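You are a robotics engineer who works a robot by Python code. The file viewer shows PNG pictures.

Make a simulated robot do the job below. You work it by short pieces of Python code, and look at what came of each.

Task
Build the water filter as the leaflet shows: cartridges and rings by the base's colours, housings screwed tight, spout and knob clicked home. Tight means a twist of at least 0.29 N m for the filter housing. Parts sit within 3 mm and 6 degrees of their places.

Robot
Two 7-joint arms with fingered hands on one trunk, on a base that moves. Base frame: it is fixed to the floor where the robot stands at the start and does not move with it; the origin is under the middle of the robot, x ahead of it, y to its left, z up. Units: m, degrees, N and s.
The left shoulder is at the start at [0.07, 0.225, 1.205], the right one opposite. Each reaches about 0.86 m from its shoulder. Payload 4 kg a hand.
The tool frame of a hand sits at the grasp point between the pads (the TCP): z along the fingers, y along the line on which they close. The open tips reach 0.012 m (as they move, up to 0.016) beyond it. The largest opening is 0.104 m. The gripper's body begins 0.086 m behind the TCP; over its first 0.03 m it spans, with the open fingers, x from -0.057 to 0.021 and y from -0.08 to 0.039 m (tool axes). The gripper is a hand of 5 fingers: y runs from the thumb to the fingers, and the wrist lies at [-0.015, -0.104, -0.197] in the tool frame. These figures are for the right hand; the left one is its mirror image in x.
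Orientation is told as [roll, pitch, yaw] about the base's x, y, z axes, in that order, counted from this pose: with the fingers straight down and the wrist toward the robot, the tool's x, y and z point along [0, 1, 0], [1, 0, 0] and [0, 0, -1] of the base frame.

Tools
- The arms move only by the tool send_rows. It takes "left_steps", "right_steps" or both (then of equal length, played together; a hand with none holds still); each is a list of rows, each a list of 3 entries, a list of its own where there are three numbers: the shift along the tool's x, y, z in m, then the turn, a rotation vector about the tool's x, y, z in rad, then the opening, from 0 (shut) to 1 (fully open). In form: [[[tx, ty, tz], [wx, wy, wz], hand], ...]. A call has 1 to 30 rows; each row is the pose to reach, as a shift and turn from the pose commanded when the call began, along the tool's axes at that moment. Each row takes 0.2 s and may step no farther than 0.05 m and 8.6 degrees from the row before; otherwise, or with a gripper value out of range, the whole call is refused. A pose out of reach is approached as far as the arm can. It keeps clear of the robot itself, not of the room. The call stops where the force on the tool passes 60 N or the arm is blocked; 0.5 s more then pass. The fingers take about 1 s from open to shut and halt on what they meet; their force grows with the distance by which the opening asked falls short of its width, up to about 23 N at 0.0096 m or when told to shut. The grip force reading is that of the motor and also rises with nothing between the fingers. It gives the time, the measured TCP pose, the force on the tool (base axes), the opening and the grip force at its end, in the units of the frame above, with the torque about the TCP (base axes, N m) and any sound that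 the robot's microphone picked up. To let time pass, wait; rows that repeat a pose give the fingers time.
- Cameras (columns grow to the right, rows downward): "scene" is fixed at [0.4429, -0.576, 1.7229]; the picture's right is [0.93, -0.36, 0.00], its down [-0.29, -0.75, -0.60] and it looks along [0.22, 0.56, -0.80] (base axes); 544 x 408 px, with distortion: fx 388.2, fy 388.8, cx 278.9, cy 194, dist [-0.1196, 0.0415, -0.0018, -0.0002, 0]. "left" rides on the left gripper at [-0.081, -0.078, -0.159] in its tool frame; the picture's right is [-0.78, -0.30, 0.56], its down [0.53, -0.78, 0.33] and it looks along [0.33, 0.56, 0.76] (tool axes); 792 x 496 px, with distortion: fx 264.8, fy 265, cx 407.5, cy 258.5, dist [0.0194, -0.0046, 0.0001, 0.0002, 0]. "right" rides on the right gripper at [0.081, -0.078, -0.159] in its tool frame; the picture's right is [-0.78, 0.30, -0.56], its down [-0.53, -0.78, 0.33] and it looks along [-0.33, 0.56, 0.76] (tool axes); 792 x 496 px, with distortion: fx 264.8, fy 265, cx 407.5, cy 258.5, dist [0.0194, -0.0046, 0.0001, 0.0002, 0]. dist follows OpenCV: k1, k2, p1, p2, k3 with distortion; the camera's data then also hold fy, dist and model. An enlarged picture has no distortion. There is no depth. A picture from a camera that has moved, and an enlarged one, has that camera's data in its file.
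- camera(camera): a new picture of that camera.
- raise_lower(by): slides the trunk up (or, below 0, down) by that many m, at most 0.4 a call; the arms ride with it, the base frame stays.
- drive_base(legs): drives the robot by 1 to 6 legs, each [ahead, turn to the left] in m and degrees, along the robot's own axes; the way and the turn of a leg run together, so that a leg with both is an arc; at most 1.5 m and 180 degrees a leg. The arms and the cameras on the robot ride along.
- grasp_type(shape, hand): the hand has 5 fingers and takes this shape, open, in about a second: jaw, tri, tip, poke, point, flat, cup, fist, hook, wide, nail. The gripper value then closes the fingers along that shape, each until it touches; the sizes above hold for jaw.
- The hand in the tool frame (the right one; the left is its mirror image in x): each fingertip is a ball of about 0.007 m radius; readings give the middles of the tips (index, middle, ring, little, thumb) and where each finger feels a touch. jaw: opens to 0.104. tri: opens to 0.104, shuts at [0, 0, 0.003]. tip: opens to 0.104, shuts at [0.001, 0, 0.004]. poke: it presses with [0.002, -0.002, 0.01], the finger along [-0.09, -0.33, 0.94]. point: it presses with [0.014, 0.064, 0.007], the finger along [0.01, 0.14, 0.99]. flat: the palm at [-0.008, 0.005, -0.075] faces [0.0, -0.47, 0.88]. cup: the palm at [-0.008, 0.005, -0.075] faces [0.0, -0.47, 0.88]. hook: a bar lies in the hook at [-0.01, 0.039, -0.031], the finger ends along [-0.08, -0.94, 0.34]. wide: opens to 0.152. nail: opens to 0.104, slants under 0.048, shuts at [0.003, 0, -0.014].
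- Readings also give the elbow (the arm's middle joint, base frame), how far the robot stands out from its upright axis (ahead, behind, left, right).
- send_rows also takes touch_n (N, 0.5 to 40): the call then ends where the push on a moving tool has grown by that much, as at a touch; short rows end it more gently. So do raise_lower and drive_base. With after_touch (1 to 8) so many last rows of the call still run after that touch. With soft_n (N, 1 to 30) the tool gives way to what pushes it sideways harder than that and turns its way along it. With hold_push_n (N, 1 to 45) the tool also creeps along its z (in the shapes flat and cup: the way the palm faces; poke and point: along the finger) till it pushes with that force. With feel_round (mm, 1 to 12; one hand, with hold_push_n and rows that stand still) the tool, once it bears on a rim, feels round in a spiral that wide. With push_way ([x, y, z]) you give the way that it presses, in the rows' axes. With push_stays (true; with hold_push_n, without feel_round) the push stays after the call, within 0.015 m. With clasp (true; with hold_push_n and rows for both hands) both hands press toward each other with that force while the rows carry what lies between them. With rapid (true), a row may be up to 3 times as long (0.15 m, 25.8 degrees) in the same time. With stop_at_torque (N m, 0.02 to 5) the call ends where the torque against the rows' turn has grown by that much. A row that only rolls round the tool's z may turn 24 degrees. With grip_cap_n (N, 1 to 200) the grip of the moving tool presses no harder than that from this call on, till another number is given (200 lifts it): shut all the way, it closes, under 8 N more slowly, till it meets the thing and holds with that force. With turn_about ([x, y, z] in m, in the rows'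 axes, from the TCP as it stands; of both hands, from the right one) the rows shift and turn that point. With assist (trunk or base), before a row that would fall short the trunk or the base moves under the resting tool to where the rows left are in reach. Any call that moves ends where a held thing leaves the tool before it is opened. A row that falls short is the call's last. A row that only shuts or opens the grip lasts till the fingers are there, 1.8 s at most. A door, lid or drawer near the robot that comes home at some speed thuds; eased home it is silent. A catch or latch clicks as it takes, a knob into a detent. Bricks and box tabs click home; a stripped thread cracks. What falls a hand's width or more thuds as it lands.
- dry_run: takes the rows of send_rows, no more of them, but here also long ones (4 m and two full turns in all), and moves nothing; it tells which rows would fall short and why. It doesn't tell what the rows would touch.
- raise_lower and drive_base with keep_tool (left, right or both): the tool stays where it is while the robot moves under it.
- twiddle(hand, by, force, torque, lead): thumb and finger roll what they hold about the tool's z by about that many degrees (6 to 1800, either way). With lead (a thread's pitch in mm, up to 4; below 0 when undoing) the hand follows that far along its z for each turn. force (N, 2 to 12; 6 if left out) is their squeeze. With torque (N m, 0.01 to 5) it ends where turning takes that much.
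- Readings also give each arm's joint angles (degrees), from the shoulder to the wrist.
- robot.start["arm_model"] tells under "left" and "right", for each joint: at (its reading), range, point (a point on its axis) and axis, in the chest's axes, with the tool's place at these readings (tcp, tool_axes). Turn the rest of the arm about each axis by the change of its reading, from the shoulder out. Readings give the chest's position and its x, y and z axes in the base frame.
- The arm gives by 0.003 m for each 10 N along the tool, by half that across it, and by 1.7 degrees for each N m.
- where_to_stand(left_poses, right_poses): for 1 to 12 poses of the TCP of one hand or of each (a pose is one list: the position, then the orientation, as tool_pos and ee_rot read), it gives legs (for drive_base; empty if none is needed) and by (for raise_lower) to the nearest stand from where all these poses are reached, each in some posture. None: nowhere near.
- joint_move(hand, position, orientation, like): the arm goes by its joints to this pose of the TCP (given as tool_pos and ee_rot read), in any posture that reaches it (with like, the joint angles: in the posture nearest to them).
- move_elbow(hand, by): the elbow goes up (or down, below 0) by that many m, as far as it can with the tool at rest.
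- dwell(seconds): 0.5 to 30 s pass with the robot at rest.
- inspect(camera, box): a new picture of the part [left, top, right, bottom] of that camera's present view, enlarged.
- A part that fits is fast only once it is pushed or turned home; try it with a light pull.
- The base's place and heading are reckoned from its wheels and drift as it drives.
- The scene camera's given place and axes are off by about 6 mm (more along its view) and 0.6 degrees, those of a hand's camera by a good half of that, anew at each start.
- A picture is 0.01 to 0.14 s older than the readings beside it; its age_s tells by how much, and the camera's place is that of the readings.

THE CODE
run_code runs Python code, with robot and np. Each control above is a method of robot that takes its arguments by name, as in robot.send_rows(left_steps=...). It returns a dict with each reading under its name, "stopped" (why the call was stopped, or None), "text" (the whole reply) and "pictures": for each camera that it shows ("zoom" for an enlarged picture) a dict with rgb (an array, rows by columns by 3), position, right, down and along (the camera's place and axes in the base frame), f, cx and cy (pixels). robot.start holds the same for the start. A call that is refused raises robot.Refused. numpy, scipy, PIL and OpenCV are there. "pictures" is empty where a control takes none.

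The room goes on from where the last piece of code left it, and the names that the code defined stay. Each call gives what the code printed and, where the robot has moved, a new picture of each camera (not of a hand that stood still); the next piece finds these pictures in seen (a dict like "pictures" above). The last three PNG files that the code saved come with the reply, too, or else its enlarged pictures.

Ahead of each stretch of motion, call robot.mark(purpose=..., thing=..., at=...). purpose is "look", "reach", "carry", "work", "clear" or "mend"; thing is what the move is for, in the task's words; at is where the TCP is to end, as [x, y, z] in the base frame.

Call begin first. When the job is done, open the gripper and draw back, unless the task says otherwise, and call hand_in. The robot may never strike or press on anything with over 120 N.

Request:
begin()

```text
The code runs in /workdir/runs/start0.
t: 0.0
left_tool_pos: [0.5666, 0.2771, 1.1159]
left_ee_rot: [0.0, 0.0, 0.0]
left_force: [-0.1, 0.2, -0.1]
left_wrist_torque: [-0.03, -0.01, -0.01]
left_opening: 0.104
left_gripper_force: 0.0
left_shape: jaw
left_fingertips: [[-0.0064, 0.0573, 0.0029], [0.0107, 0.0588, 0.0037], [0.0283, 0.0598, 0.0], [0.0431, 0.0565, -0.0189], [0.0003, -0.0587, 0.0012]]
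left_joint angles: [57.3, 37.0, -19.9, 107.3, 43.9, -110.6, 28.0]
left_elbow: [0.3047, 0.4203, 1.0763]
right_tool_pos: [0.429, -0.2457, 1.0901]
right_ee_rot: [0.1, -0.1, 0.0]
right_force: [0.0, 0.3, 0.4]
right_wrist_torque: [0.0, 0.01, -0.02]
right_opening: 0.1037
right_gripper_force: 0.0
right_shape: jaw
right_fingertips: [[0.0058, 0.0583, 0.0032], [-0.0112, 0.059, 0.0035], [-0.0281, 0.0602, -0.0009], [-0.0426, 0.0575, -0.0186], [-0.0011, -0.0591, 0.0021]]
right_joint angles: [65.1, 65.3, -41.8, 137.5, 67.2, -98.5, 60.2]
right_elbow: [0.2103, -0.5177, 1.153]
trunk travel left (down, up): [-0.7, 0.24]
robot x, y, heading: [0.0035, -0.0022, 0.1]
stands out: [0.642, 0.27, 0.497, 0.594]
chest position: [0.0003, 0.0001, 1.2053]
chest axes: [[1.0, 0.0, -0.0002], [0.0, 1.0, 0.0], [0.0002, 0.0, 1.0]]
at 0 s; pictures: scene, right, left
```

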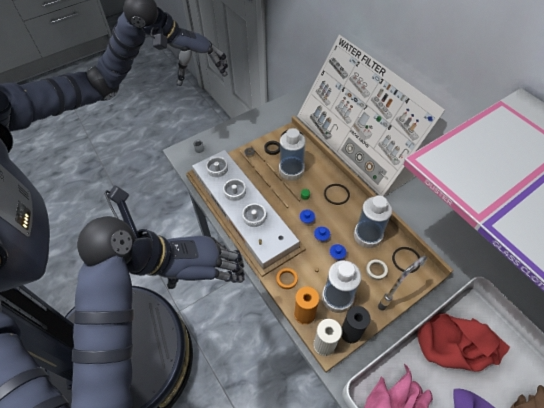

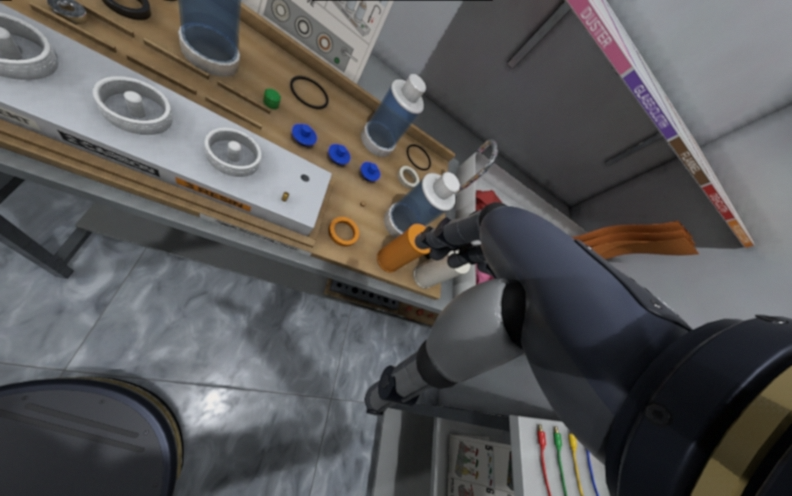

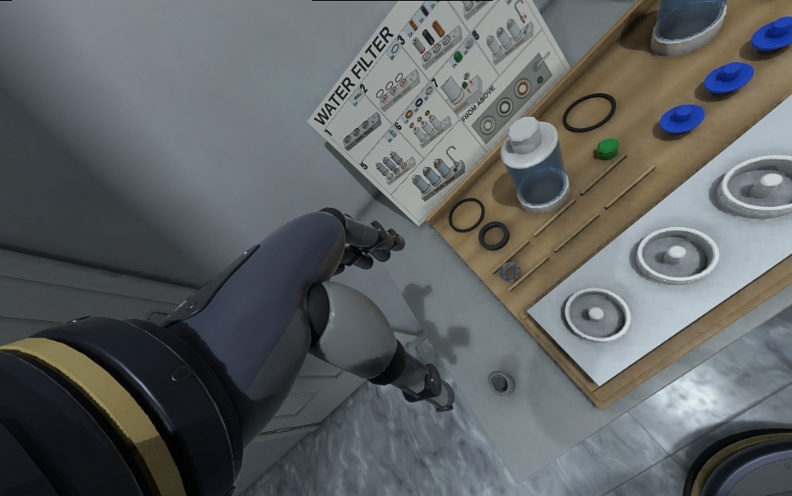

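```python
from PIL import Image
import os
print(os.getcwd())
print(robot.start.keys())
for k,v in robot.start['pictures'].items():
    print(k,{a:b for a,b in v.items() if a!='rgb'})
def zoom(cam,box,name):
    r=robot.inspect(camera=cam,box=box)
    p=r['pictures']['zoom']
    Image.fromarray(p['rgb']).save(name+'.png')
    return p
z1=zoom('scene',[295,30,450,200],'z1')
z2=zoom('left',[300,0,580,230],'z2')
print({a:b for a,b in z1.items() if a!='rgb'}, z1['rgb'].shape)
print(robot.start['arm_model'])
```

```text
/workdir/runs/start0
dict_keys(['stopped', 'text', 't', 'left_tool_pos', 'left_ee_rot', 'left_force', 'left_wrist_torque', 'left_opening', 'left_gripper_force', 'left_shape', 'left_fingertips', 'left_joint angles', 'left_elbow', 'right_tool_pos', 'right_ee_rot', 'right_force', 'right_wrist_torque', 'right_opening', 'right_gripper_force', 'right_shape', 'right_fingertips', 'right_joint angles', 'right_elbow', 'trunk travel left (down, up)', 'robot x, y, heading', 'stands out', 'chest position', 'chest axes', 'pictures', 'arm_model'])
scene {'position': array([ 0.4429, -0.576 ,  1.7229]), 'right': array([ 0.9321, -0.3622,  0.    ]), 'down': array([-0.2908, -0.7483, -0.5963]), 'along': array([ 0.216 ,  0.5558, -0.8028]), 'f': 388.2, 'cx': 278.9, 'cy': 194.0, 'fy': 388.8, 'dist': array([-0.1196,  0.0415, -0.0018, -0.0002,  0.    ]), 'model': 'radial', 'age_s': 0.045}
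right {'position': array([ 0.3501, -0.1633,  1.2496]), 'right': array([ 0.295 , -0.7776,  0.5552]), 'down': array([-0.7774, -0.5332, -0.3338]), 'along': array([ 0.5556, -0.3331, -0.7619]), 'f': 264.8, 'cx': 407.5, 'cy': 258.5, 'fy': 265.0, 'dist': array([ 0.0194, -0.0046,  0.0001,  0.0002,  0.    ]), 'model': 'radial', 'age_s': 0.019}
left {'position': array([0.4876, 0.1959, 1.2762]), 'right': array([-0.2973, -0.7765, -0.5555]), 'down': array([-0.777 ,  0.5348, -0.3318]), 'along': array([ 0.5548,  0.333 , -0.7624]), 'f': 264.8, 'cx': 407.5, 'cy': 258.5, 'fy': 265.0, 'dist': array([ 0.0194, -0.0046,  0.0001,  0.0002,  0.    ]), 'model': 'radial', 'age_s': 0.019}
{'position': array([ 0.4429, -0.576 ,  1.7229]), 'right': array([ 0.9321, -0.3622,  0.    ]), 'down': array([-0.2908, -0.7483, -0.5963]), 'along': array([ 0.216 ,  0.5558, -0.8028]), 'f': 900.6, 'cx': 46.4, 'cy': 394.9, 'age_s': 0.045} (410, 544, 3)
{'left': {'at': [57.34, 36.97, -19.89, 107.35, 43.87, -110.62, 27.95], 'range': [[-66.0, 170.0], [-23.0, 147.0], [-147.0, 147.0], [2.0, 144.0], [-164.0, 164.0], [-115.0, 115.0], [-172.0, 172.0]], 'point': [[0.0698, 0.155, 0.0001], [0.0698, 0.225, 0.0001], [0.1364, 0.2846, -0.0426], [0.3054, 0.4181, -0.1286], [0.3667, 0.3844, -0.0554], [0.4612, 0.2919, 0.1087], [0.4943, 0.2919, 0.0648]], 'axis': [[0.0, -1.0, 0.0], [0.5396, 0.0, 0.842], [-0.6727, -0.6014, 0.4311], [0.2927, -0.7513, -0.5915], [-0.4482, 0.4387, -0.7789], [-0.3744, -0.8833, -0.2821], [-0.602, 0.0001, 0.7985]], 'slides': [False, False, False, False, False, False, False], 'tcp': [0.5657, 0.2769, -0.0885], 'tool_axes': [[0.0001, 1.0, -0.0001], [1.0, -0.0001, 0.0002], [0.0002, -0.0001, -1.0]]}, 'right': {'at': [65.07, 65.31, -41.77, 137.47, 67.17, -98.49, 60.18], 'range': [[-66.0, 170.0], [-23.0, 147.0], [-147.0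, 147.0], [2.0, 144.0], [-164.0, 164.0], [-115.0, 115.0], [-172.0, 172.0]], 'point': [[0.0698, -0.155, 0.0001], [0.0698, -0.225, 0.0001], [0.1073, -0.3149, -0.0173], [0.212, -0.5193, -0.0496], [0.2601, -0.4424, -0.0046], [0.3243, -0.2616, 0.0828], [0.3574, -0.2616, 0.0388]], 'axis': [[0.0, -1.0, 0.0], [-0.4213, 0.0, -0.9069], [0.3788, -0.9086, -0.1759], [-0.3338, -0.3114, 0.8897], [0.3044, 0.8576, 0.4145], [0.6927, -0.498, 0.5216], [0.6016, 0.0002, -0.7988]], 'slides': [False, False, False, False, False, False, False], 'tcp': [0.4287, -0.2465, -0.1145], 'tool_axes': [[0.0005, 1.0, 0.0007], [1.0, -0.0005, -0.0002], [-0.0002, 0.0007, -1.0]]}}
at 0 s; pictures: z1.png, z2.png
```

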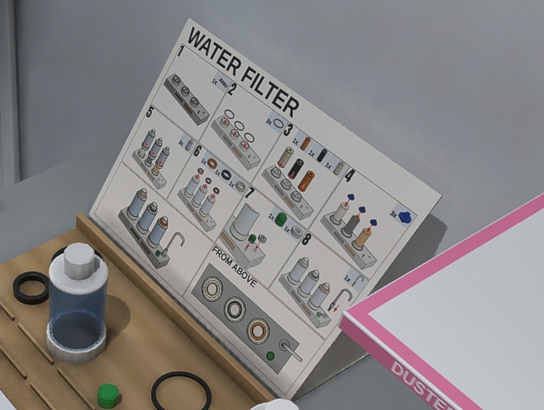

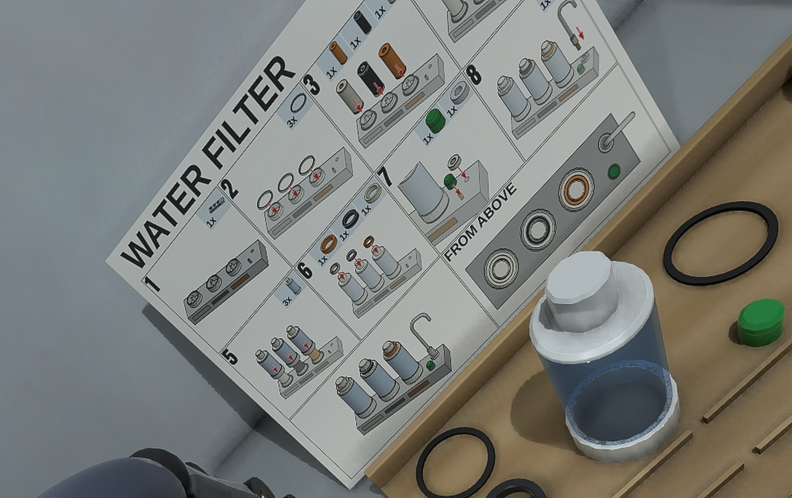

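```python
z=zoom('left',[330,60,440,150],'a1')
z=zoom('left',[390,0,500,75],'a2')
z=zoom('left',[425,25,535,115],'a3')
```

```text
at 0 s; pictures: a1.png, a2.png, a3.png
```

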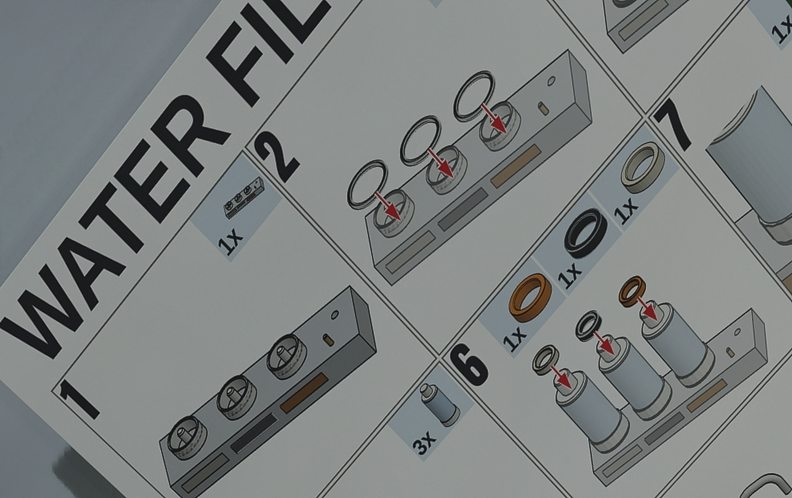

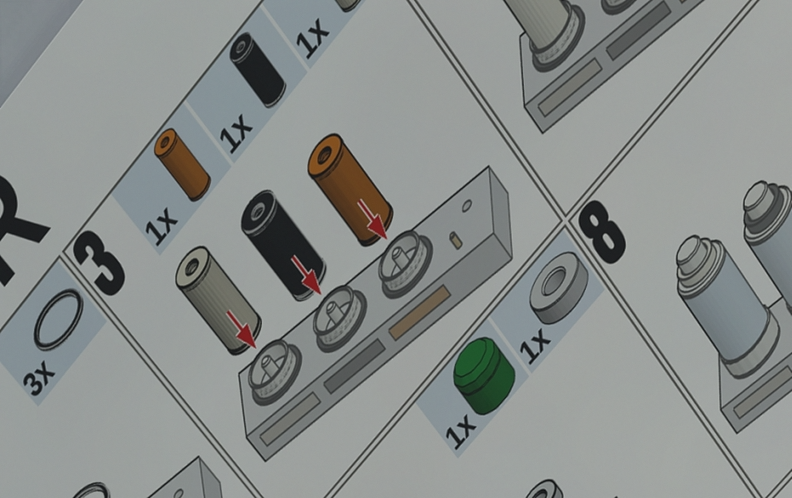

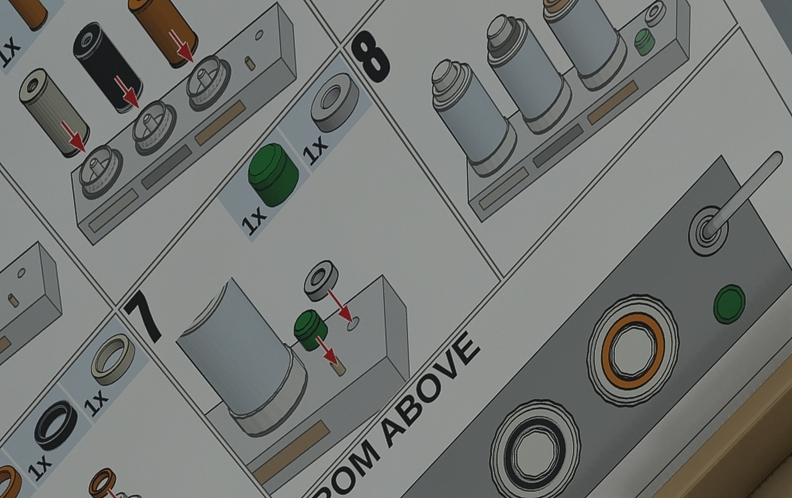

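```python
z=zoom('scene',[360,85,445,150],'a1')
z=zoom('left',[365,110,475,205],'a2')
z=zoom('left',[455,45,565,145],'a3')
```

```text
at 0 s; pictures: a1.png, a2.png, a3.png
```

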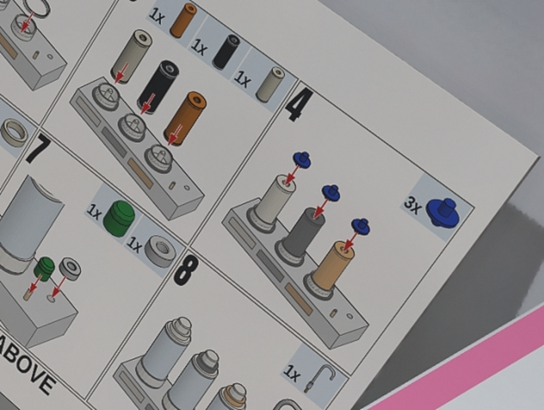

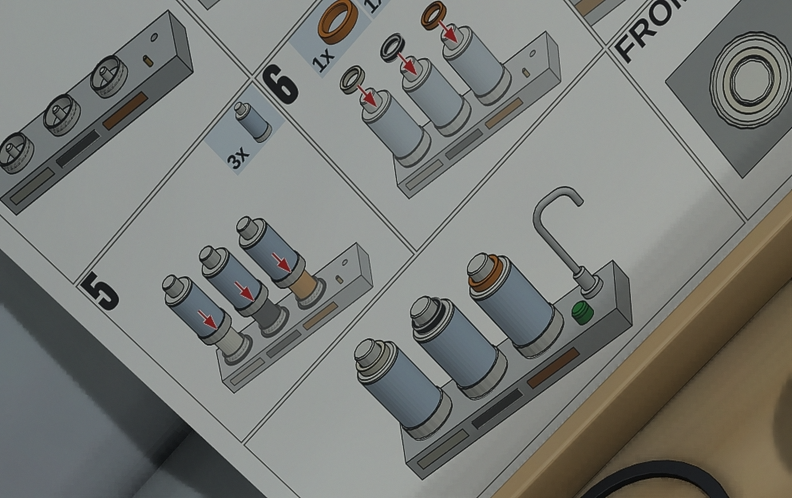

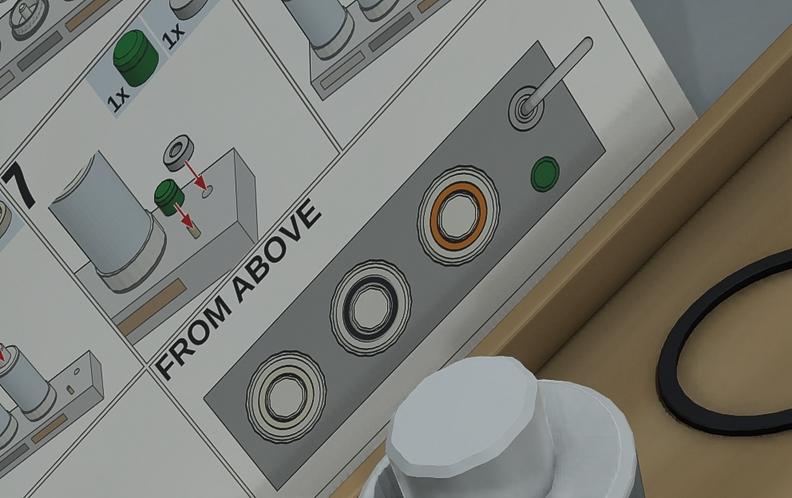

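```python
s1=zoom('scene',[180,115,340,235],'a1')
s2=zoom('scene',[230,180,390,300],'a2')
s3=zoom('scene',[285,225,455,375],'a3')
```

```text
at 0 s; pictures: a1.png, a2.png, a3.png
```

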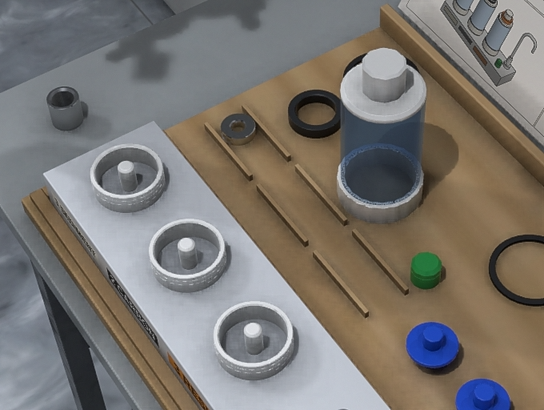

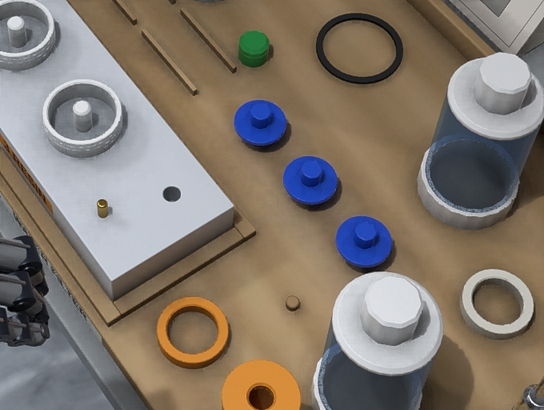

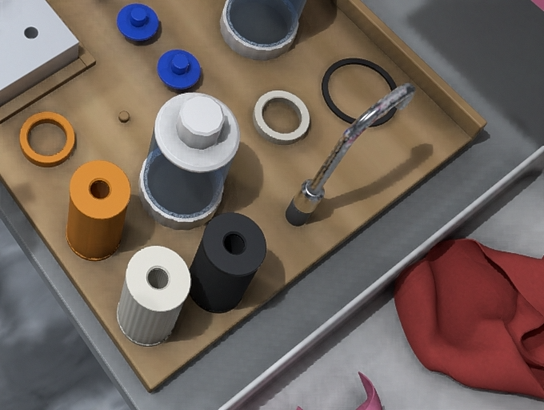

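```python
l1=zoom('left',[430,170,650,350],'a1')
r1=zoom('right',[150,110,390,260],'a2')
r2=zoom('right',[320,60,560,300],'a3')
```

```text
at 0 s; pictures: a1.png, a2.png, a3.png
```

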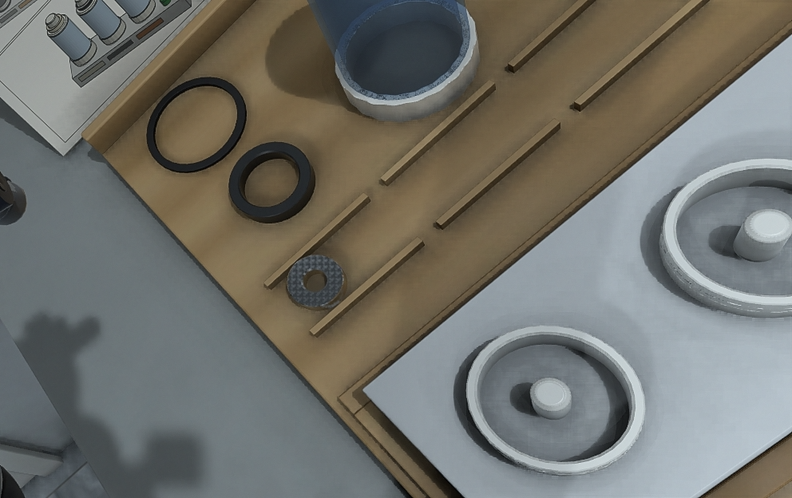

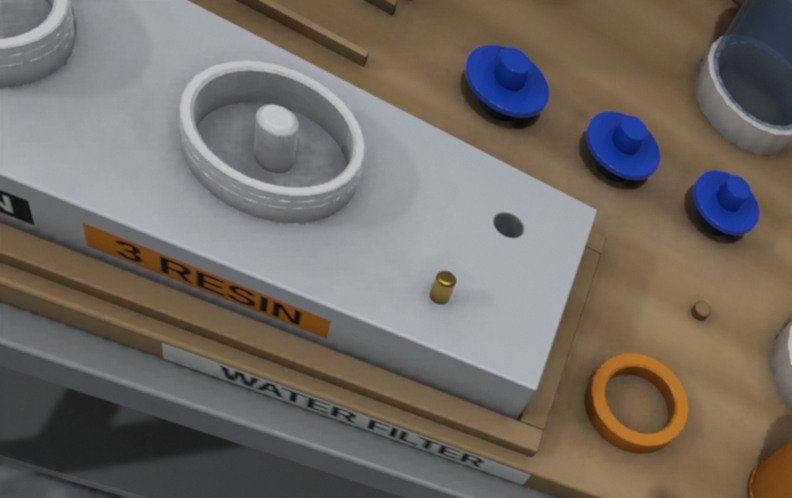

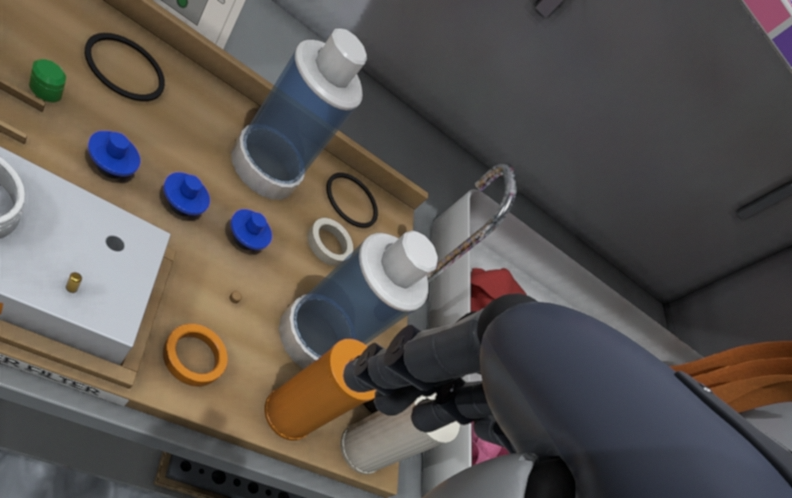

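```python
import cv2
from scipy.spatial.transform import Rotation as Rot
from scipy.optimize import least_squares
np.set_printoptions(precision=4,suppress=True,linewidth=150)
def camR(p): 
    M=np.array([p['right'],p['down'],p['along']]).T
    U,_,Vt=np.linalg.svd(M); return U@Vt
def Kof(p): return np.array([[p['f'],0,p['cx']],[0,p.get('fy',p['f']),p['cy']],[0,0,1.]])
def ray(p,u,v):
    d=p.get('dist',None)
    if d is not None:
        n=cv2.undistortPointsIter(np.array([[[u,v]]],float),Kof(p),np.array(d,float),None,None,(3,50,1e-9))[0,0]
    else: n=np.array([(u-p['cx'])/p['f'],(v-p['cy'])/p.get('fy',p['f'])])
    r=camR(p)@np.array([n[0],n[1],1.]); return np.array(p['position']),r/np.linalg.norm(r)
def proj(p,X):
    X=np.atleast_2d(np.array(X,float)); Y=(X-p['position'])@camR(p)
    d=p.get('dist',None)
    o,_=cv2.projectPoints(Y,np.zeros(3),np.zeros(3),Kof(p),np.zeros(5) if d is None else np.array(d,float))
    return o[:,0,:]
def onz(p,u,v,z):
    o,r=ray(p,u,v); return o+r*(z-o[2])/r[2]
def tri(obs):
    A=np.zeros((3,3));b=np.zeros(3);rs=[]
    for p,u,v in obs:
        o,r=ray(p,u,v);M=np.eye(3)-np.outer(r,r);A+=M;b+=M@o;rs.append((o,M))
    X=np.linalg.solve(A,b)
    return X,[round(float(np.linalg.norm(M@(X-o))),4) for o,M in rs]
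P0=robot.start['pictures']
print('post1',tri([(s1,127,168),(l1,550,392)]))
print('post2',tri([(s1,187,245),(l1,768,225)]))
print('post3',tri([(s1,253,330),(r1,277,119)]))
print('hole',tri([(s2,172,194),(r1,508,225)]))
print('stem',tri([(s2,102,202),(r1,445,278)]))
print('collar',tri([(s1,238,124),(l1,315,280)]))
print('oring',tri([(s2,193,328),(r1,638,400)]))
print('peg',tri([(s2,293,301),(r1,702,309)]))
print('basecorner',tri([(s2,233,207),(r1,596,210)]),tri([(s2,111,281),(r1,534,387)]),tri([(s1,154,122),(l1,363,388)]))
l2=zoom('left',[560,90,792,260],'a1')
r3=zoom('right',[0,0,240,190],'a2')
s4=zoom('scene',[365,245,435,320],'a3')
```

```text
post1 (array([0.544 , 0.1623, 0.8922]), [0.0034, 0.0034])
post2 (array([0.5655, 0.0628, 0.8961]), [0.0029, 0.0029])
post3 (array([ 0.5867, -0.0326,  0.907 ]), [0.0078, 0.0078])
hole (array([ 0.6293, -0.1146,  0.8806]), [0.0071, 0.0071])
stem (array([ 0.5759, -0.1106,  0.8947]), [0.0066, 0.0066])
collar (array([0.6592, 0.2213, 0.8438]), [0.004, 0.004])
oring (array([ 0.6097, -0.209 ,  0.8481]), [0.0055, 0.0055])
peg (array([ 0.6866, -0.2145,  0.847 ]), [0.0062, 0.0062])
basecorner (array([ 0.6674, -0.1418,  0.8825]), [0.0077, 0.0077]) (array([ 0.564 , -0.1645,  0.8768]), [0.0071, 0.0071]) (array([0.5853, 0.2288, 0.8675]), [0.0046, 0.0046])
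at 0 s; pictures: a1.png, a2.png, a3.png
```

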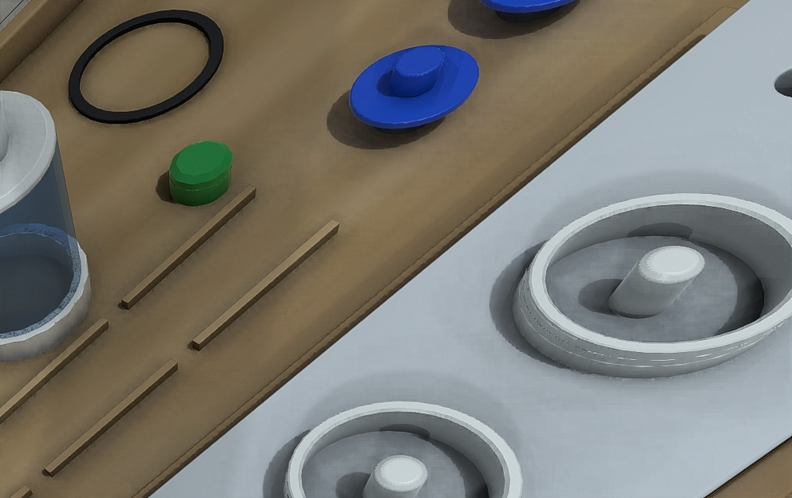

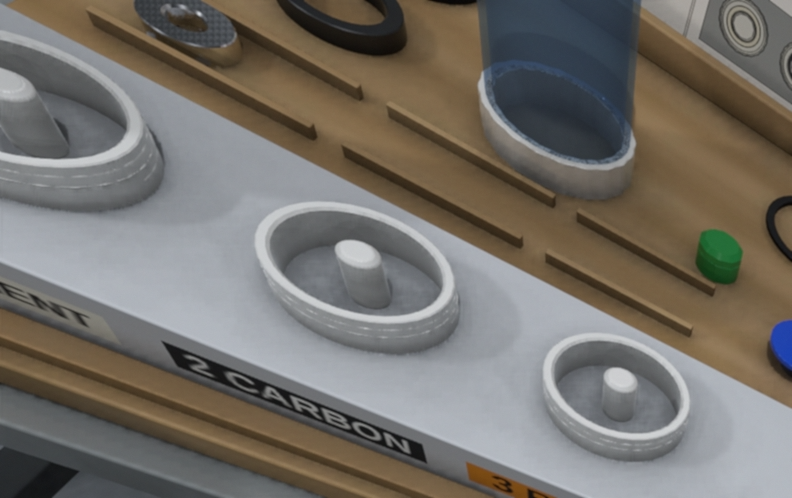

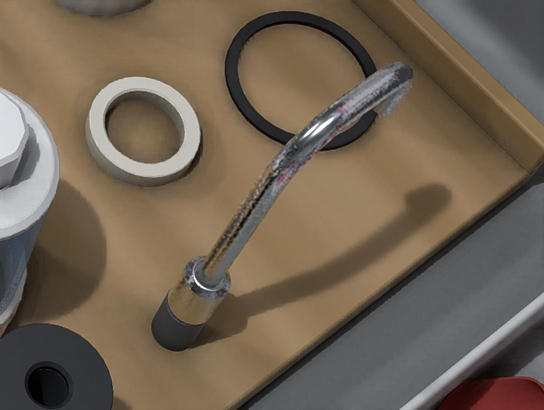

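```python
for p in (s1,s2,s3,s4,z1): p['cam']='scene'
for p in (l1,l2,z2): p['cam']='left'
for p in (r1,r2,r3): p['cam']='right'
for k in P0: P0[k]['cam']=k
DELTA={'scene':np.zeros(6),'left':np.zeros(6),'right':np.zeros(6)}
def cor(p,D=None):
    d=(D or DELTA)[p['cam']]
    R=camR(p); q=dict(p)
    q['position']=np.array(p['position'])+R@d[:3]
    R2=R@Rot.from_rotvec(d[3:]).as_matrix()
    q['right'],q['down'],q['along']=R2[:,0],R2[:,1],R2[:,2]
    return q
def zoom(cam,box,name=None):
    r=robot.inspect(camera=cam,box=[float(b) for b in box])
    p=r['pictures']['zoom']; p['cam']=cam
    if name: Image.fromarray(p['rgb']).save(name+'.png')
    return p
OBS={
'post1':[(s1,127,168),(l1,550,392),(r3,10,84)],
'post2':[(s1,187,245),(l1,768,225),(l2,400,470),(r3,357,253)],
'post3':[(s1,253,330),(s2,82,109),(r1,277,119),(l2,671,263),(r3,620,380)],
'hole':[(s2,172,194),(r1,508,225)],
'stem':[(s2,102,202),(r1,445,278)],
'collar':[(s1,238,124),(l1,315,280),(r3,186,14)],
'oring':[(s2,193,328),(r1,638,400)],
'peg':[(s2,293,301),(r1,702,309)],
'bc1':[(s2,233,207),(r1,596,210)],
'bc2':[(s2,111,281),(r1,534,387)],
'bc3':[(s1,154,122),(l1,363,388)],
'knob':[(s1,426,264),(s2,254,42),(l2,201,160),(r3,718,244),(r2,47,73)],
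'cap1':[(s1,433,332),(s2,261,110),(l2,419,58),(r1,514,59)],
'cap2':[(s2,312,168),(r1,631,126)],
'cap3':[(s2,366,229),(r1,736,187)],
'sealB':[(s2,359,47),(l2,147,66),(r2,124,66)],
'sealC':[(s4,302,79),(r2,351,199)],
'h1':[(s1,385,65),(z2,578,276)],
'h2':[(s2,506,72),(r2,349,46)],
'h3':[(s2,393,301),(r2,419,251)],
'wring':[(s4,142,125),(r2,332,239)],
}
def BA(OBS,extra=None):
    names=list(OBS); cams=['scene','left','right']
    X0=[tri([(cor(p),u,v) for p,u,v in OBS[n]])[0] for n in names]
    x0=np.concatenate([DELTA[c] for c in cams]+X0)
    sig={'scene':np.array([.004,.004,.008,.007,.007,.007]),'left':np.array([.002,.002,.004,.004,.004,.004])}; sig['right']=sig['left']
    def res(x):
        D={c:x[6*i:6*i+6] for i,c in enumerate(cams)}
        X={n:x[18+3*i:21+3*i] for i,n in enumerate(names)}
        r=[D[c]/sig[c] for c in cams]
        cache={}
        for n in names:
            for p,u,v in OBS[n]:
                if id(p) not in cache: cache[id(p)]=cor(p,D)
                r.append((proj(cache[id(p)],X[n])[0]-[u,v])/1.5)
        if extra: r.append(extra(X))
        return np.concatenate(r)
    s=least_squares(res,x0,loss='soft_l1',x_scale=0.01)
    x=s.x
    for i,c in enumerate(cams): DELTA[c]=x[6*i:6*i+6].copy()
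    X={n:x[18+3*i:21+3*i] for i,n in enumerate(names)}
    for n in names: print(n,X[n],[np.round(proj(cor(p),X[n])[0]-[u,v],1).tolist() for p,u,v in OBS[n]])
    print(DELTA)
    return X
def extra(X):
    z=lambda n:X[n][2]
    return np.array([z('post1')-z('post2'),z('post2')-z('post3'),z('bc1')-z('bc2'),z('bc1')-z('bc3'),z('hole')-z('bc1'),z('cap1')-z('cap2'),z('cap2')-z('cap3'),z('h1')-z('h2'),z('h2')-z('h3'),z('sealB')-z('sealC'),z('oring')-z('wring')])/0.0004
X=BA(OBS,extra)
```

```text
post1 [0.5448 0.1641 0.9111] [[0.8, -0.5], [0.3, -0.4], [-0.4, 0.1]]
post2 [0.5659 0.0679 0.9112] [[0.1, -0.4], [0.1, -0.4], [-0.3, 2.0], [0.8, 0.2]]
post3 [ 0.5876 -0.0292  0.9111] [[0.6, 0.3], [0.6, -0.8], [-0.9, 0.7], [0.2, -0.8], [-0.4, -0.3]]
hole [ 0.6275 -0.1122  0.8889] [[-0.2, 0.3], [0.1, -0.2]]
stem [ 0.574  -0.1088  0.9044] [[-0.3, 1.2], [-0.1, -0.6]]
collar [0.6577 0.2218 0.861 ] [[-0.1, 1.2], [-0.3, -0.9], [-0.5, 0.1]]
oring [ 0.6057 -0.2055  0.8605] [[-1.2, 1.1], [0.3, -1.3]]
peg [ 0.6833 -0.2108  0.8557] [[-0.2, 0.8], [-0.0, -0.6]]
bc1 [ 0.6661 -0.1385  0.8889] [[0.6, -0.8], [-0.2, 0.8]]
bc2 [ 0.5615 -0.1617  0.8889] [[0.4, -1.1], [0.0, 0.6]]
bc3 [0.5847 0.2281 0.8889] [[0.8, -1.1], [0.4, 0.4]]
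knob [0.7489 0.0099 0.8685] [[-0.3, -0.7], [-0.6, -0.2], [-0.0, 1.1], [1.4, 0.9], [1.0, -1.7]]
cap1 [ 0.722  -0.0642  0.8828] [[0.5, 0.6], [0.2, 0.5], [0.2, 0.6], [-0.1, -0.7]]
cap2 [ 0.7359 -0.1267  0.8828] [[-0.4, 0.1], [0.3, -0.3]]
cap3 [ 0.7498 -0.1896  0.8828] [[-0.5, 1.1], [0.1, -1.0]]
sealB [ 0.8327 -0.0177  0.853 ] [[-2.0, 0.9], [-1.4, -0.6], [0.5, 1.0]]
sealC [ 0.9066 -0.2703  0.853 ] [[-0.1, -0.6], [1.1, 1.1]]
h1 [0.7507 0.1102 1.0033] [[-0.6, -0.9], [0.1, -0.6]]
h2 [ 0.8516 -0.17    1.0034] [[0.4, -0.3], [-0.7, 0.8]]
h3 [ 0.6997 -0.2943  1.0035] [[0.4, -0.4], [-0.4, 0.9]]
wring [ 0.82   -0.2662  0.8605] [[0.2, 0.0], [-0.8, 0.3]]
{'scene': array([ 0.0007, -0.0033,  0.0013,  0.0096, -0.001 ,  0.0071]), 'left': array([-0.0002, -0.0003, -0.0015, -0.001 , -0.0029, -0.0015]), 'right': array([-0.0003,  0.0009,  0.0023, -0.0022,  0.    ,  0.001 ])}
at 0 s; pictures: none, as the robot has not moved
```

```python
def zoomat(cam,Xp,half,name=None,pics=None):
    base=(pics or LAST)[cam]; base['cam']=cam
    q=cor(base); c=proj(q,Xp)[0]
    dist=np.linalg.norm(np.array(Xp)-q['position'])
    d=(np.array(Xp)-q['position'])@camR(q)
    h=half*base['f']/d[2]
    H,W=base['rgb'].shape[:2]
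    h=max(h,H/12.); w=h*W/H
    box=[max(0,c[0]-w),max(0,c[1]-h),min(W,c[0]+w),min(H,c[1]+h)]
    return zoom(cam,box,name)
LAST=dict(P0)
a=zoomat('left',X['post1']-[0,0,.01],0.045,'a1')
b=zoomat('right',X['post3']-[0,0,.01],0.045,'a2')
c=zoomat('left',[0.77,0.21,0.853],0.045,'a3')
```

```text
at 0 s; pictures: a1.png, a2.png, a3.png
```

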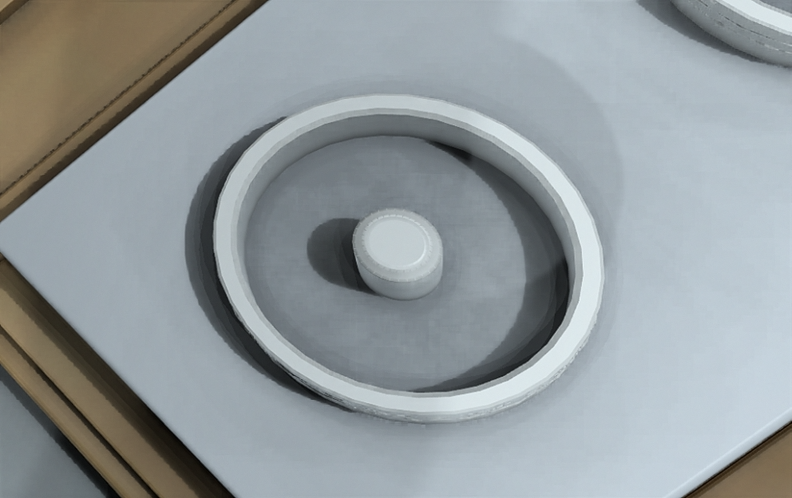

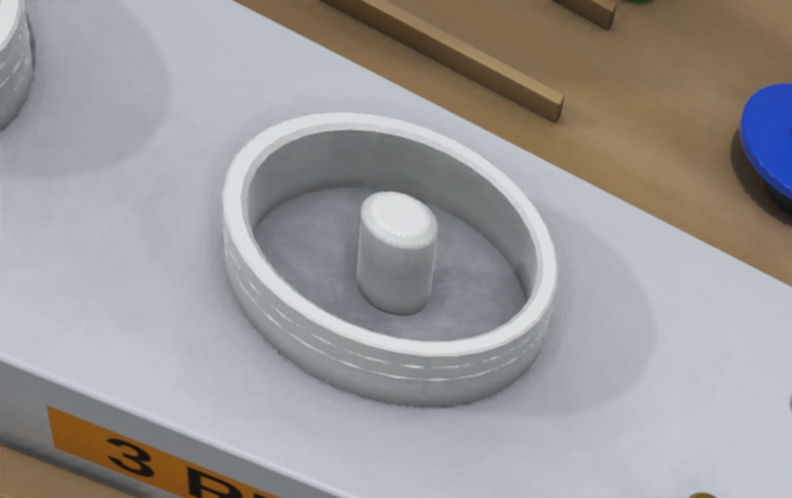

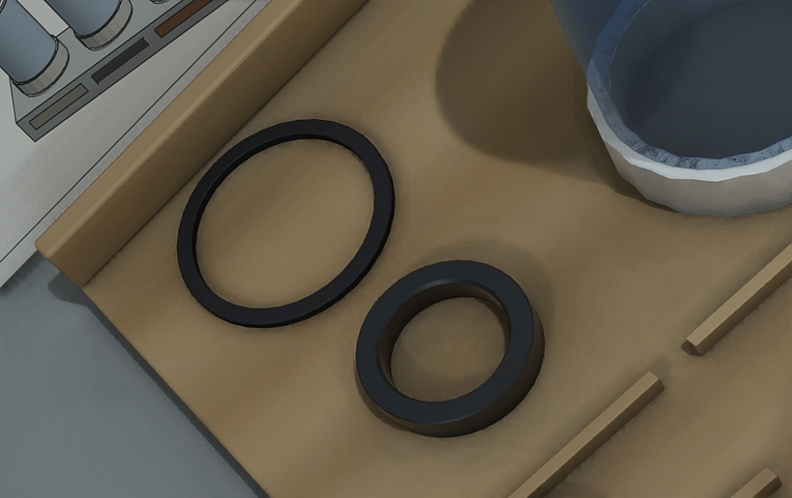

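```python
from scipy.ndimage import map_coordinates, gaussian_filter
def circ2(P):
    P=np.array(P)[:,:2]
    A=np.c_[2*P,np.ones(len(P))]; s=np.linalg.lstsq(A,(P**2).sum(1),rcond=None)[0]
    r=np.sqrt(s[2]+s[0]**2+s[1]**2)
    return s[:2],r,np.abs(np.linalg.norm(P-s[:2],axis=1)-r).max()
def circpts(c,r,n=90,a0=0,a1=360):
    t=np.radians(np.linspace(a0,a1,n,endpoint=False)); return np.c_[c[0]+r*np.cos(t),c[1]+r*np.sin(t),np.full(n,c[2])]
def fitc(p,pts,z,name=''):
    q=cor(p); c,r,e=circ2([onz(q,u,v,z) for u,v in pts])
    print(name,'c',c,'z',z,'D %.4f'%(2*r),'err %.4f'%e); return np.r_[c,z],r
def edges(p,c,r,w=0.0012,pol=0,n=90,a0=0,a1=360,ch=None,minq=0.3):
    q=cor(p); im=p['rgb'].astype(float)
    im=np.stack([gaussian_filter(im[...,k],0.8) for k in range(3)],-1)
    rr=np.linspace(r-w,r+w,41); out=[];S=[]
    for t in np.radians(np.linspace(a0,a1,n,endpoint=False)):
        P=np.c_[c[0]+rr*np.cos(t),c[1]+rr*np.sin(t),np.full(41,c[2])]
        uv=proj(q,P)
        if uv.min()<1 or uv[:,0].max()>im.shape[1]-2 or uv[:,1].max()>im.shape[0]-2: continue
        v=np.stack([map_coordinates(im[...,k],[uv[:,1],uv[:,0]],order=1) for k in range(3)],-1)
        g=np.gradient(v,axis=0)
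        if ch is not None: g=g@np.array(ch,float)*(pol if pol else 1)
        elif pol: g=g.mean(1)*pol
        else: g=np.linalg.norm(g,axis=1)
        i=int(np.argmax(g))
        if i<2 or i>38: continue
        lo,hi=max(0,i-5),min(41,i+6); ww=np.clip(g[lo:hi]-0.5*g[i],0,None)
        if ww.sum()<=0: continue
        out.append((uv[lo:hi]*ww[:,None]).sum(0)/ww.sum()); S.append(g[i])
    out=np.array(out);S=np.array(S)
    return out[S>minq*np.median(S)]
def rfit(p,uv,z,r=None):
    q=cor(p); P=np.array([onz(q,u,v,z) for u,v in uv])[:,:2]
    c,r0,_=circ2(P)
    if r is None:
        s=least_squares(lambda x:(np.linalg.norm(P-x[:2],axis=1)-x[2])/0.00015,[c[0],c[1],r0],loss='cauchy'); cc,rr=s.x[:2],s.x[2]
    else:
        s=least_squares(lambda x:(np.linalg.norm(P-x[:2],axis=1)-r)/0.00015,[c[0],c[1]],loss='cauchy'); cc,rr=s.x[:2],r
    e=np.linalg.norm(P-cc,axis=1)-rr; ok=np.abs(e)<0.0004
    return np.r_[cc,z],rr,uv[ok],e[ok].std(),ok.mean()
def refine(p,c,r,w=0.0012,pol=0,name='',fix=False,**k):
    for it in range(2):
        uv=edges(p,c,r,w,pol,**k); c,r,uv,sd,fr=rfit(p,uv,c[2],r if fix else None)
    print(name,'refined c',c,'D %.4f'%(2*r),'sd %.5f'%sd,'inl %.2f n %d'%(fr,len(uv))); return c,r,uv
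def overlay(p,circs,name,pts=None):
    q=cor(p); im=p['rgb'].copy()
    for c,r in circs:
        uv=proj(q,circpts(c,r,72))
        for u,v in uv: 
            if abs(u)<5000 and abs(v)<5000: cv2.circle(im,(int(round(u)),int(round(v))),1,(255,0,0),-1)
    if pts is not None:
        for u,v in proj(q,pts): cv2.drawMarker(im,(int(round(u)),int(round(v))),(0,255,0),cv2.MARKER_CROSS,10,1)
    Image.fromarray(im).save(name+'.png')
zn=0.905
n1=fitc(a,[(215,245),(390,94),(604,275),(440,412),(260,150),(540,160)],zn,'neck1 outer')
n1i=fitc(a,[(237,235),(390,114),(581,270),(430,392)],zn,'neck1 inner')
n3=fitc(b,[(223,200),(340,113),(558,280),(430,355),(480,160)],zn,'neck3 outer')
n3b=fitc(b,[(420,406),(300,368),(510,385),(245,315)],0.889,'neck3 bottom')
so=fitc(c,[(177,255),(315,119),(394,200),(260,323),(345,283)],0.853,'sealA outer')
si=fitc(c,[(192,245),(310,134),(378,200),(265,308)],0.853,'sealA inner')
bo=fitc(c,[(357,350),(465,260),(534,325),(430,424)],0.8605,'black ring outer')
bi=fitc(c,[(379,350),(460,281),(512,330),(437,401)],0.8605,'black ring inner')
so2=refine(c,*so,pol=1,name='sealA');si2=refine(c,*si,pol=-1,name='sealA in')
overlay(a,[n1,n1i],'a1');overlay(b,[n3,n3b],'a2');overlay(c,[so,si,bo,bi],'a3')
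```

```text
neck1 outer c [0.5438 0.1646] z 0.905 D 0.0592 err 0.0009
neck1 inner c [0.5439 0.1642] z 0.905 D 0.0527 err 0.0002
neck3 outer c [ 0.5886 -0.0291] z 0.905 D 0.0605 err 0.0006
neck3 bottom c [ 0.5867 -0.0303] z 0.889 D 0.0599 err 0.0001
sealA outer c [0.8048 0.2348] z 0.853 D 0.0725 err 0.0010
sealA inner c [0.8039 0.2345] z 0.853 D 0.0623 err 0.0003
black ring outer c [0.73   0.2131] z 0.8605 D 0.0509 err 0.0001
black ring inner c [0.7299 0.2128] z 0.8605 D 0.0377 err 0.0002
sealA refined c [0.8042 0.2351 0.853 ] D 0.0731 sd 0.00012 inl 0.85 n 58
sealA in refined c [0.8036 0.235  0.853 ] D 0.0602 sd 0.00017 inl 0.88 n 58
at 0 s; pictures: a1.png, a2.png, a3.png
```

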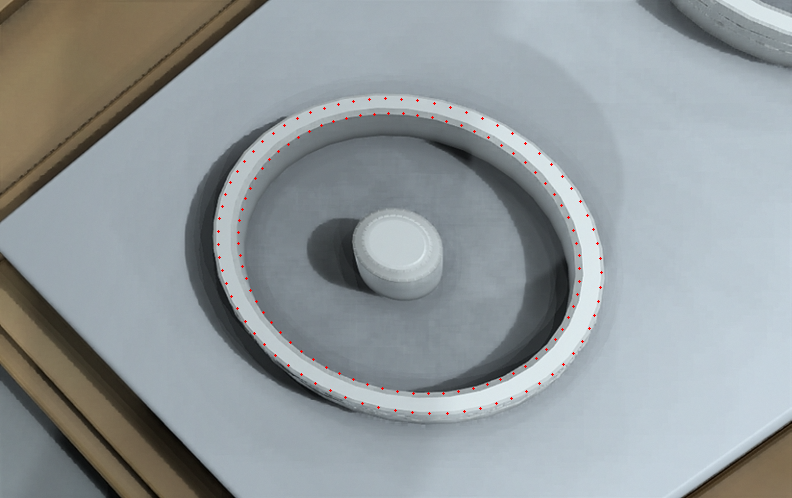

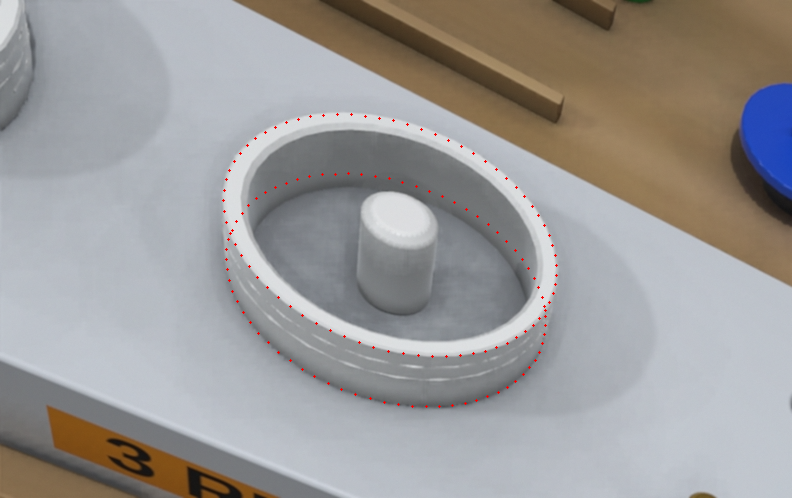

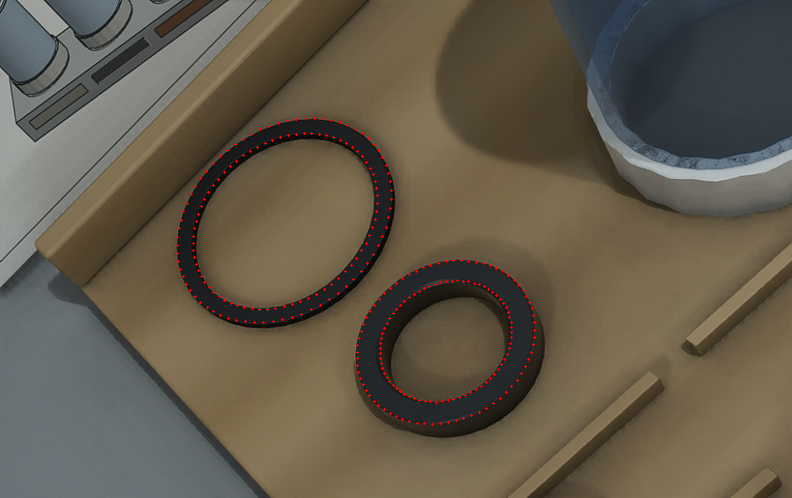

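```python
a_=zoom('left',[330,195,440,285],'a1')
b_=zoom('left',[375,340,485,430],'a2')
c_=zoom('scene',[150,15,260,100],'a3')
```

```text
at 0 s; pictures: a1.png, a2.png, a3.png
```

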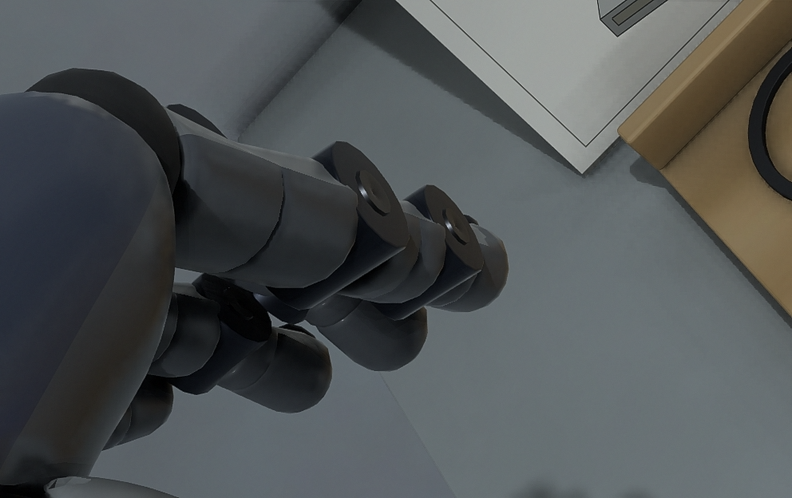

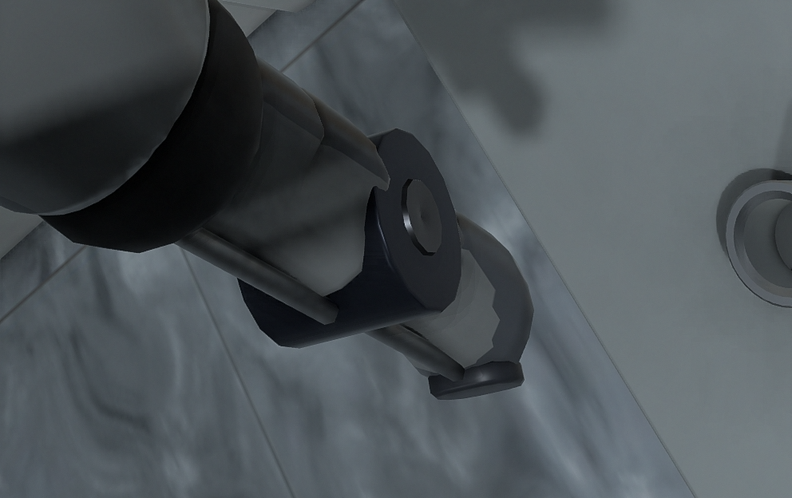

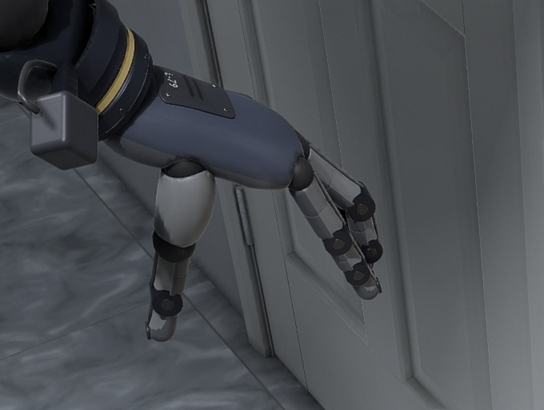

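```python
ca=zoom('scene',[285,280,381,362],'a1')
cb=zoom('right',[365,205,495,300],'a2')
cc=zoom('right',[280,112,392,192],'a3')
```

```text
at 0 s; pictures: a1.png, a2.png, a3.png
```

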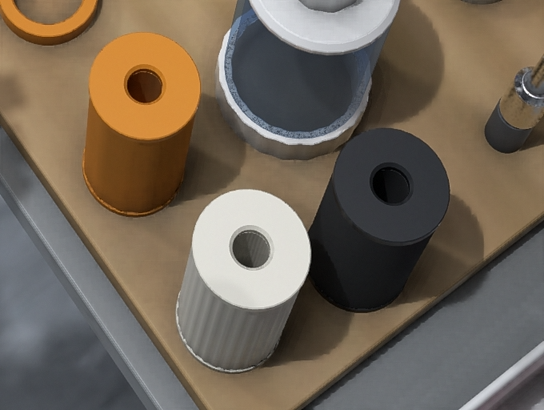

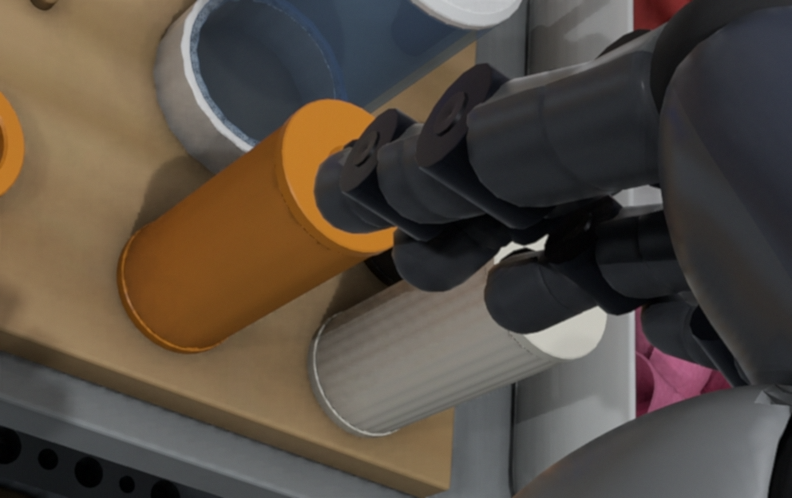

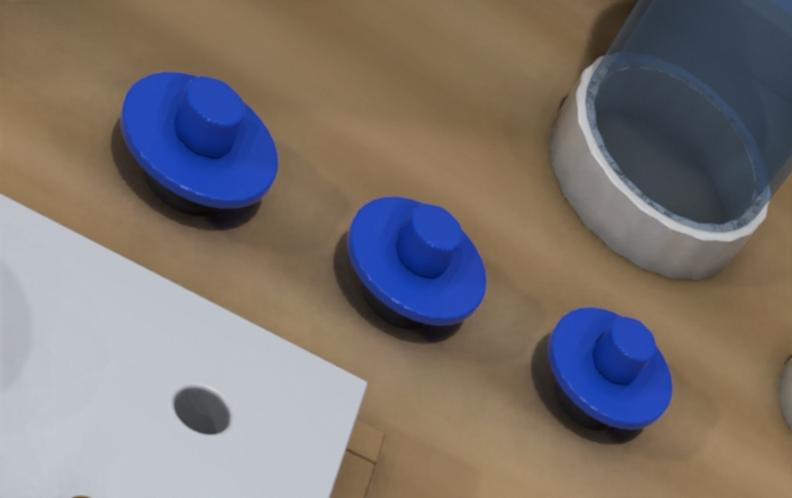

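```python
ha=zoom('left',[470,110,620,220],'a1')
hb=zoom('right',[335,65,465,165],'a2')
hc=zoom('left',[450,230,582,312],'a3')
```

```text
at 0 s; pictures: a1.png, a2.png, a3.png
```

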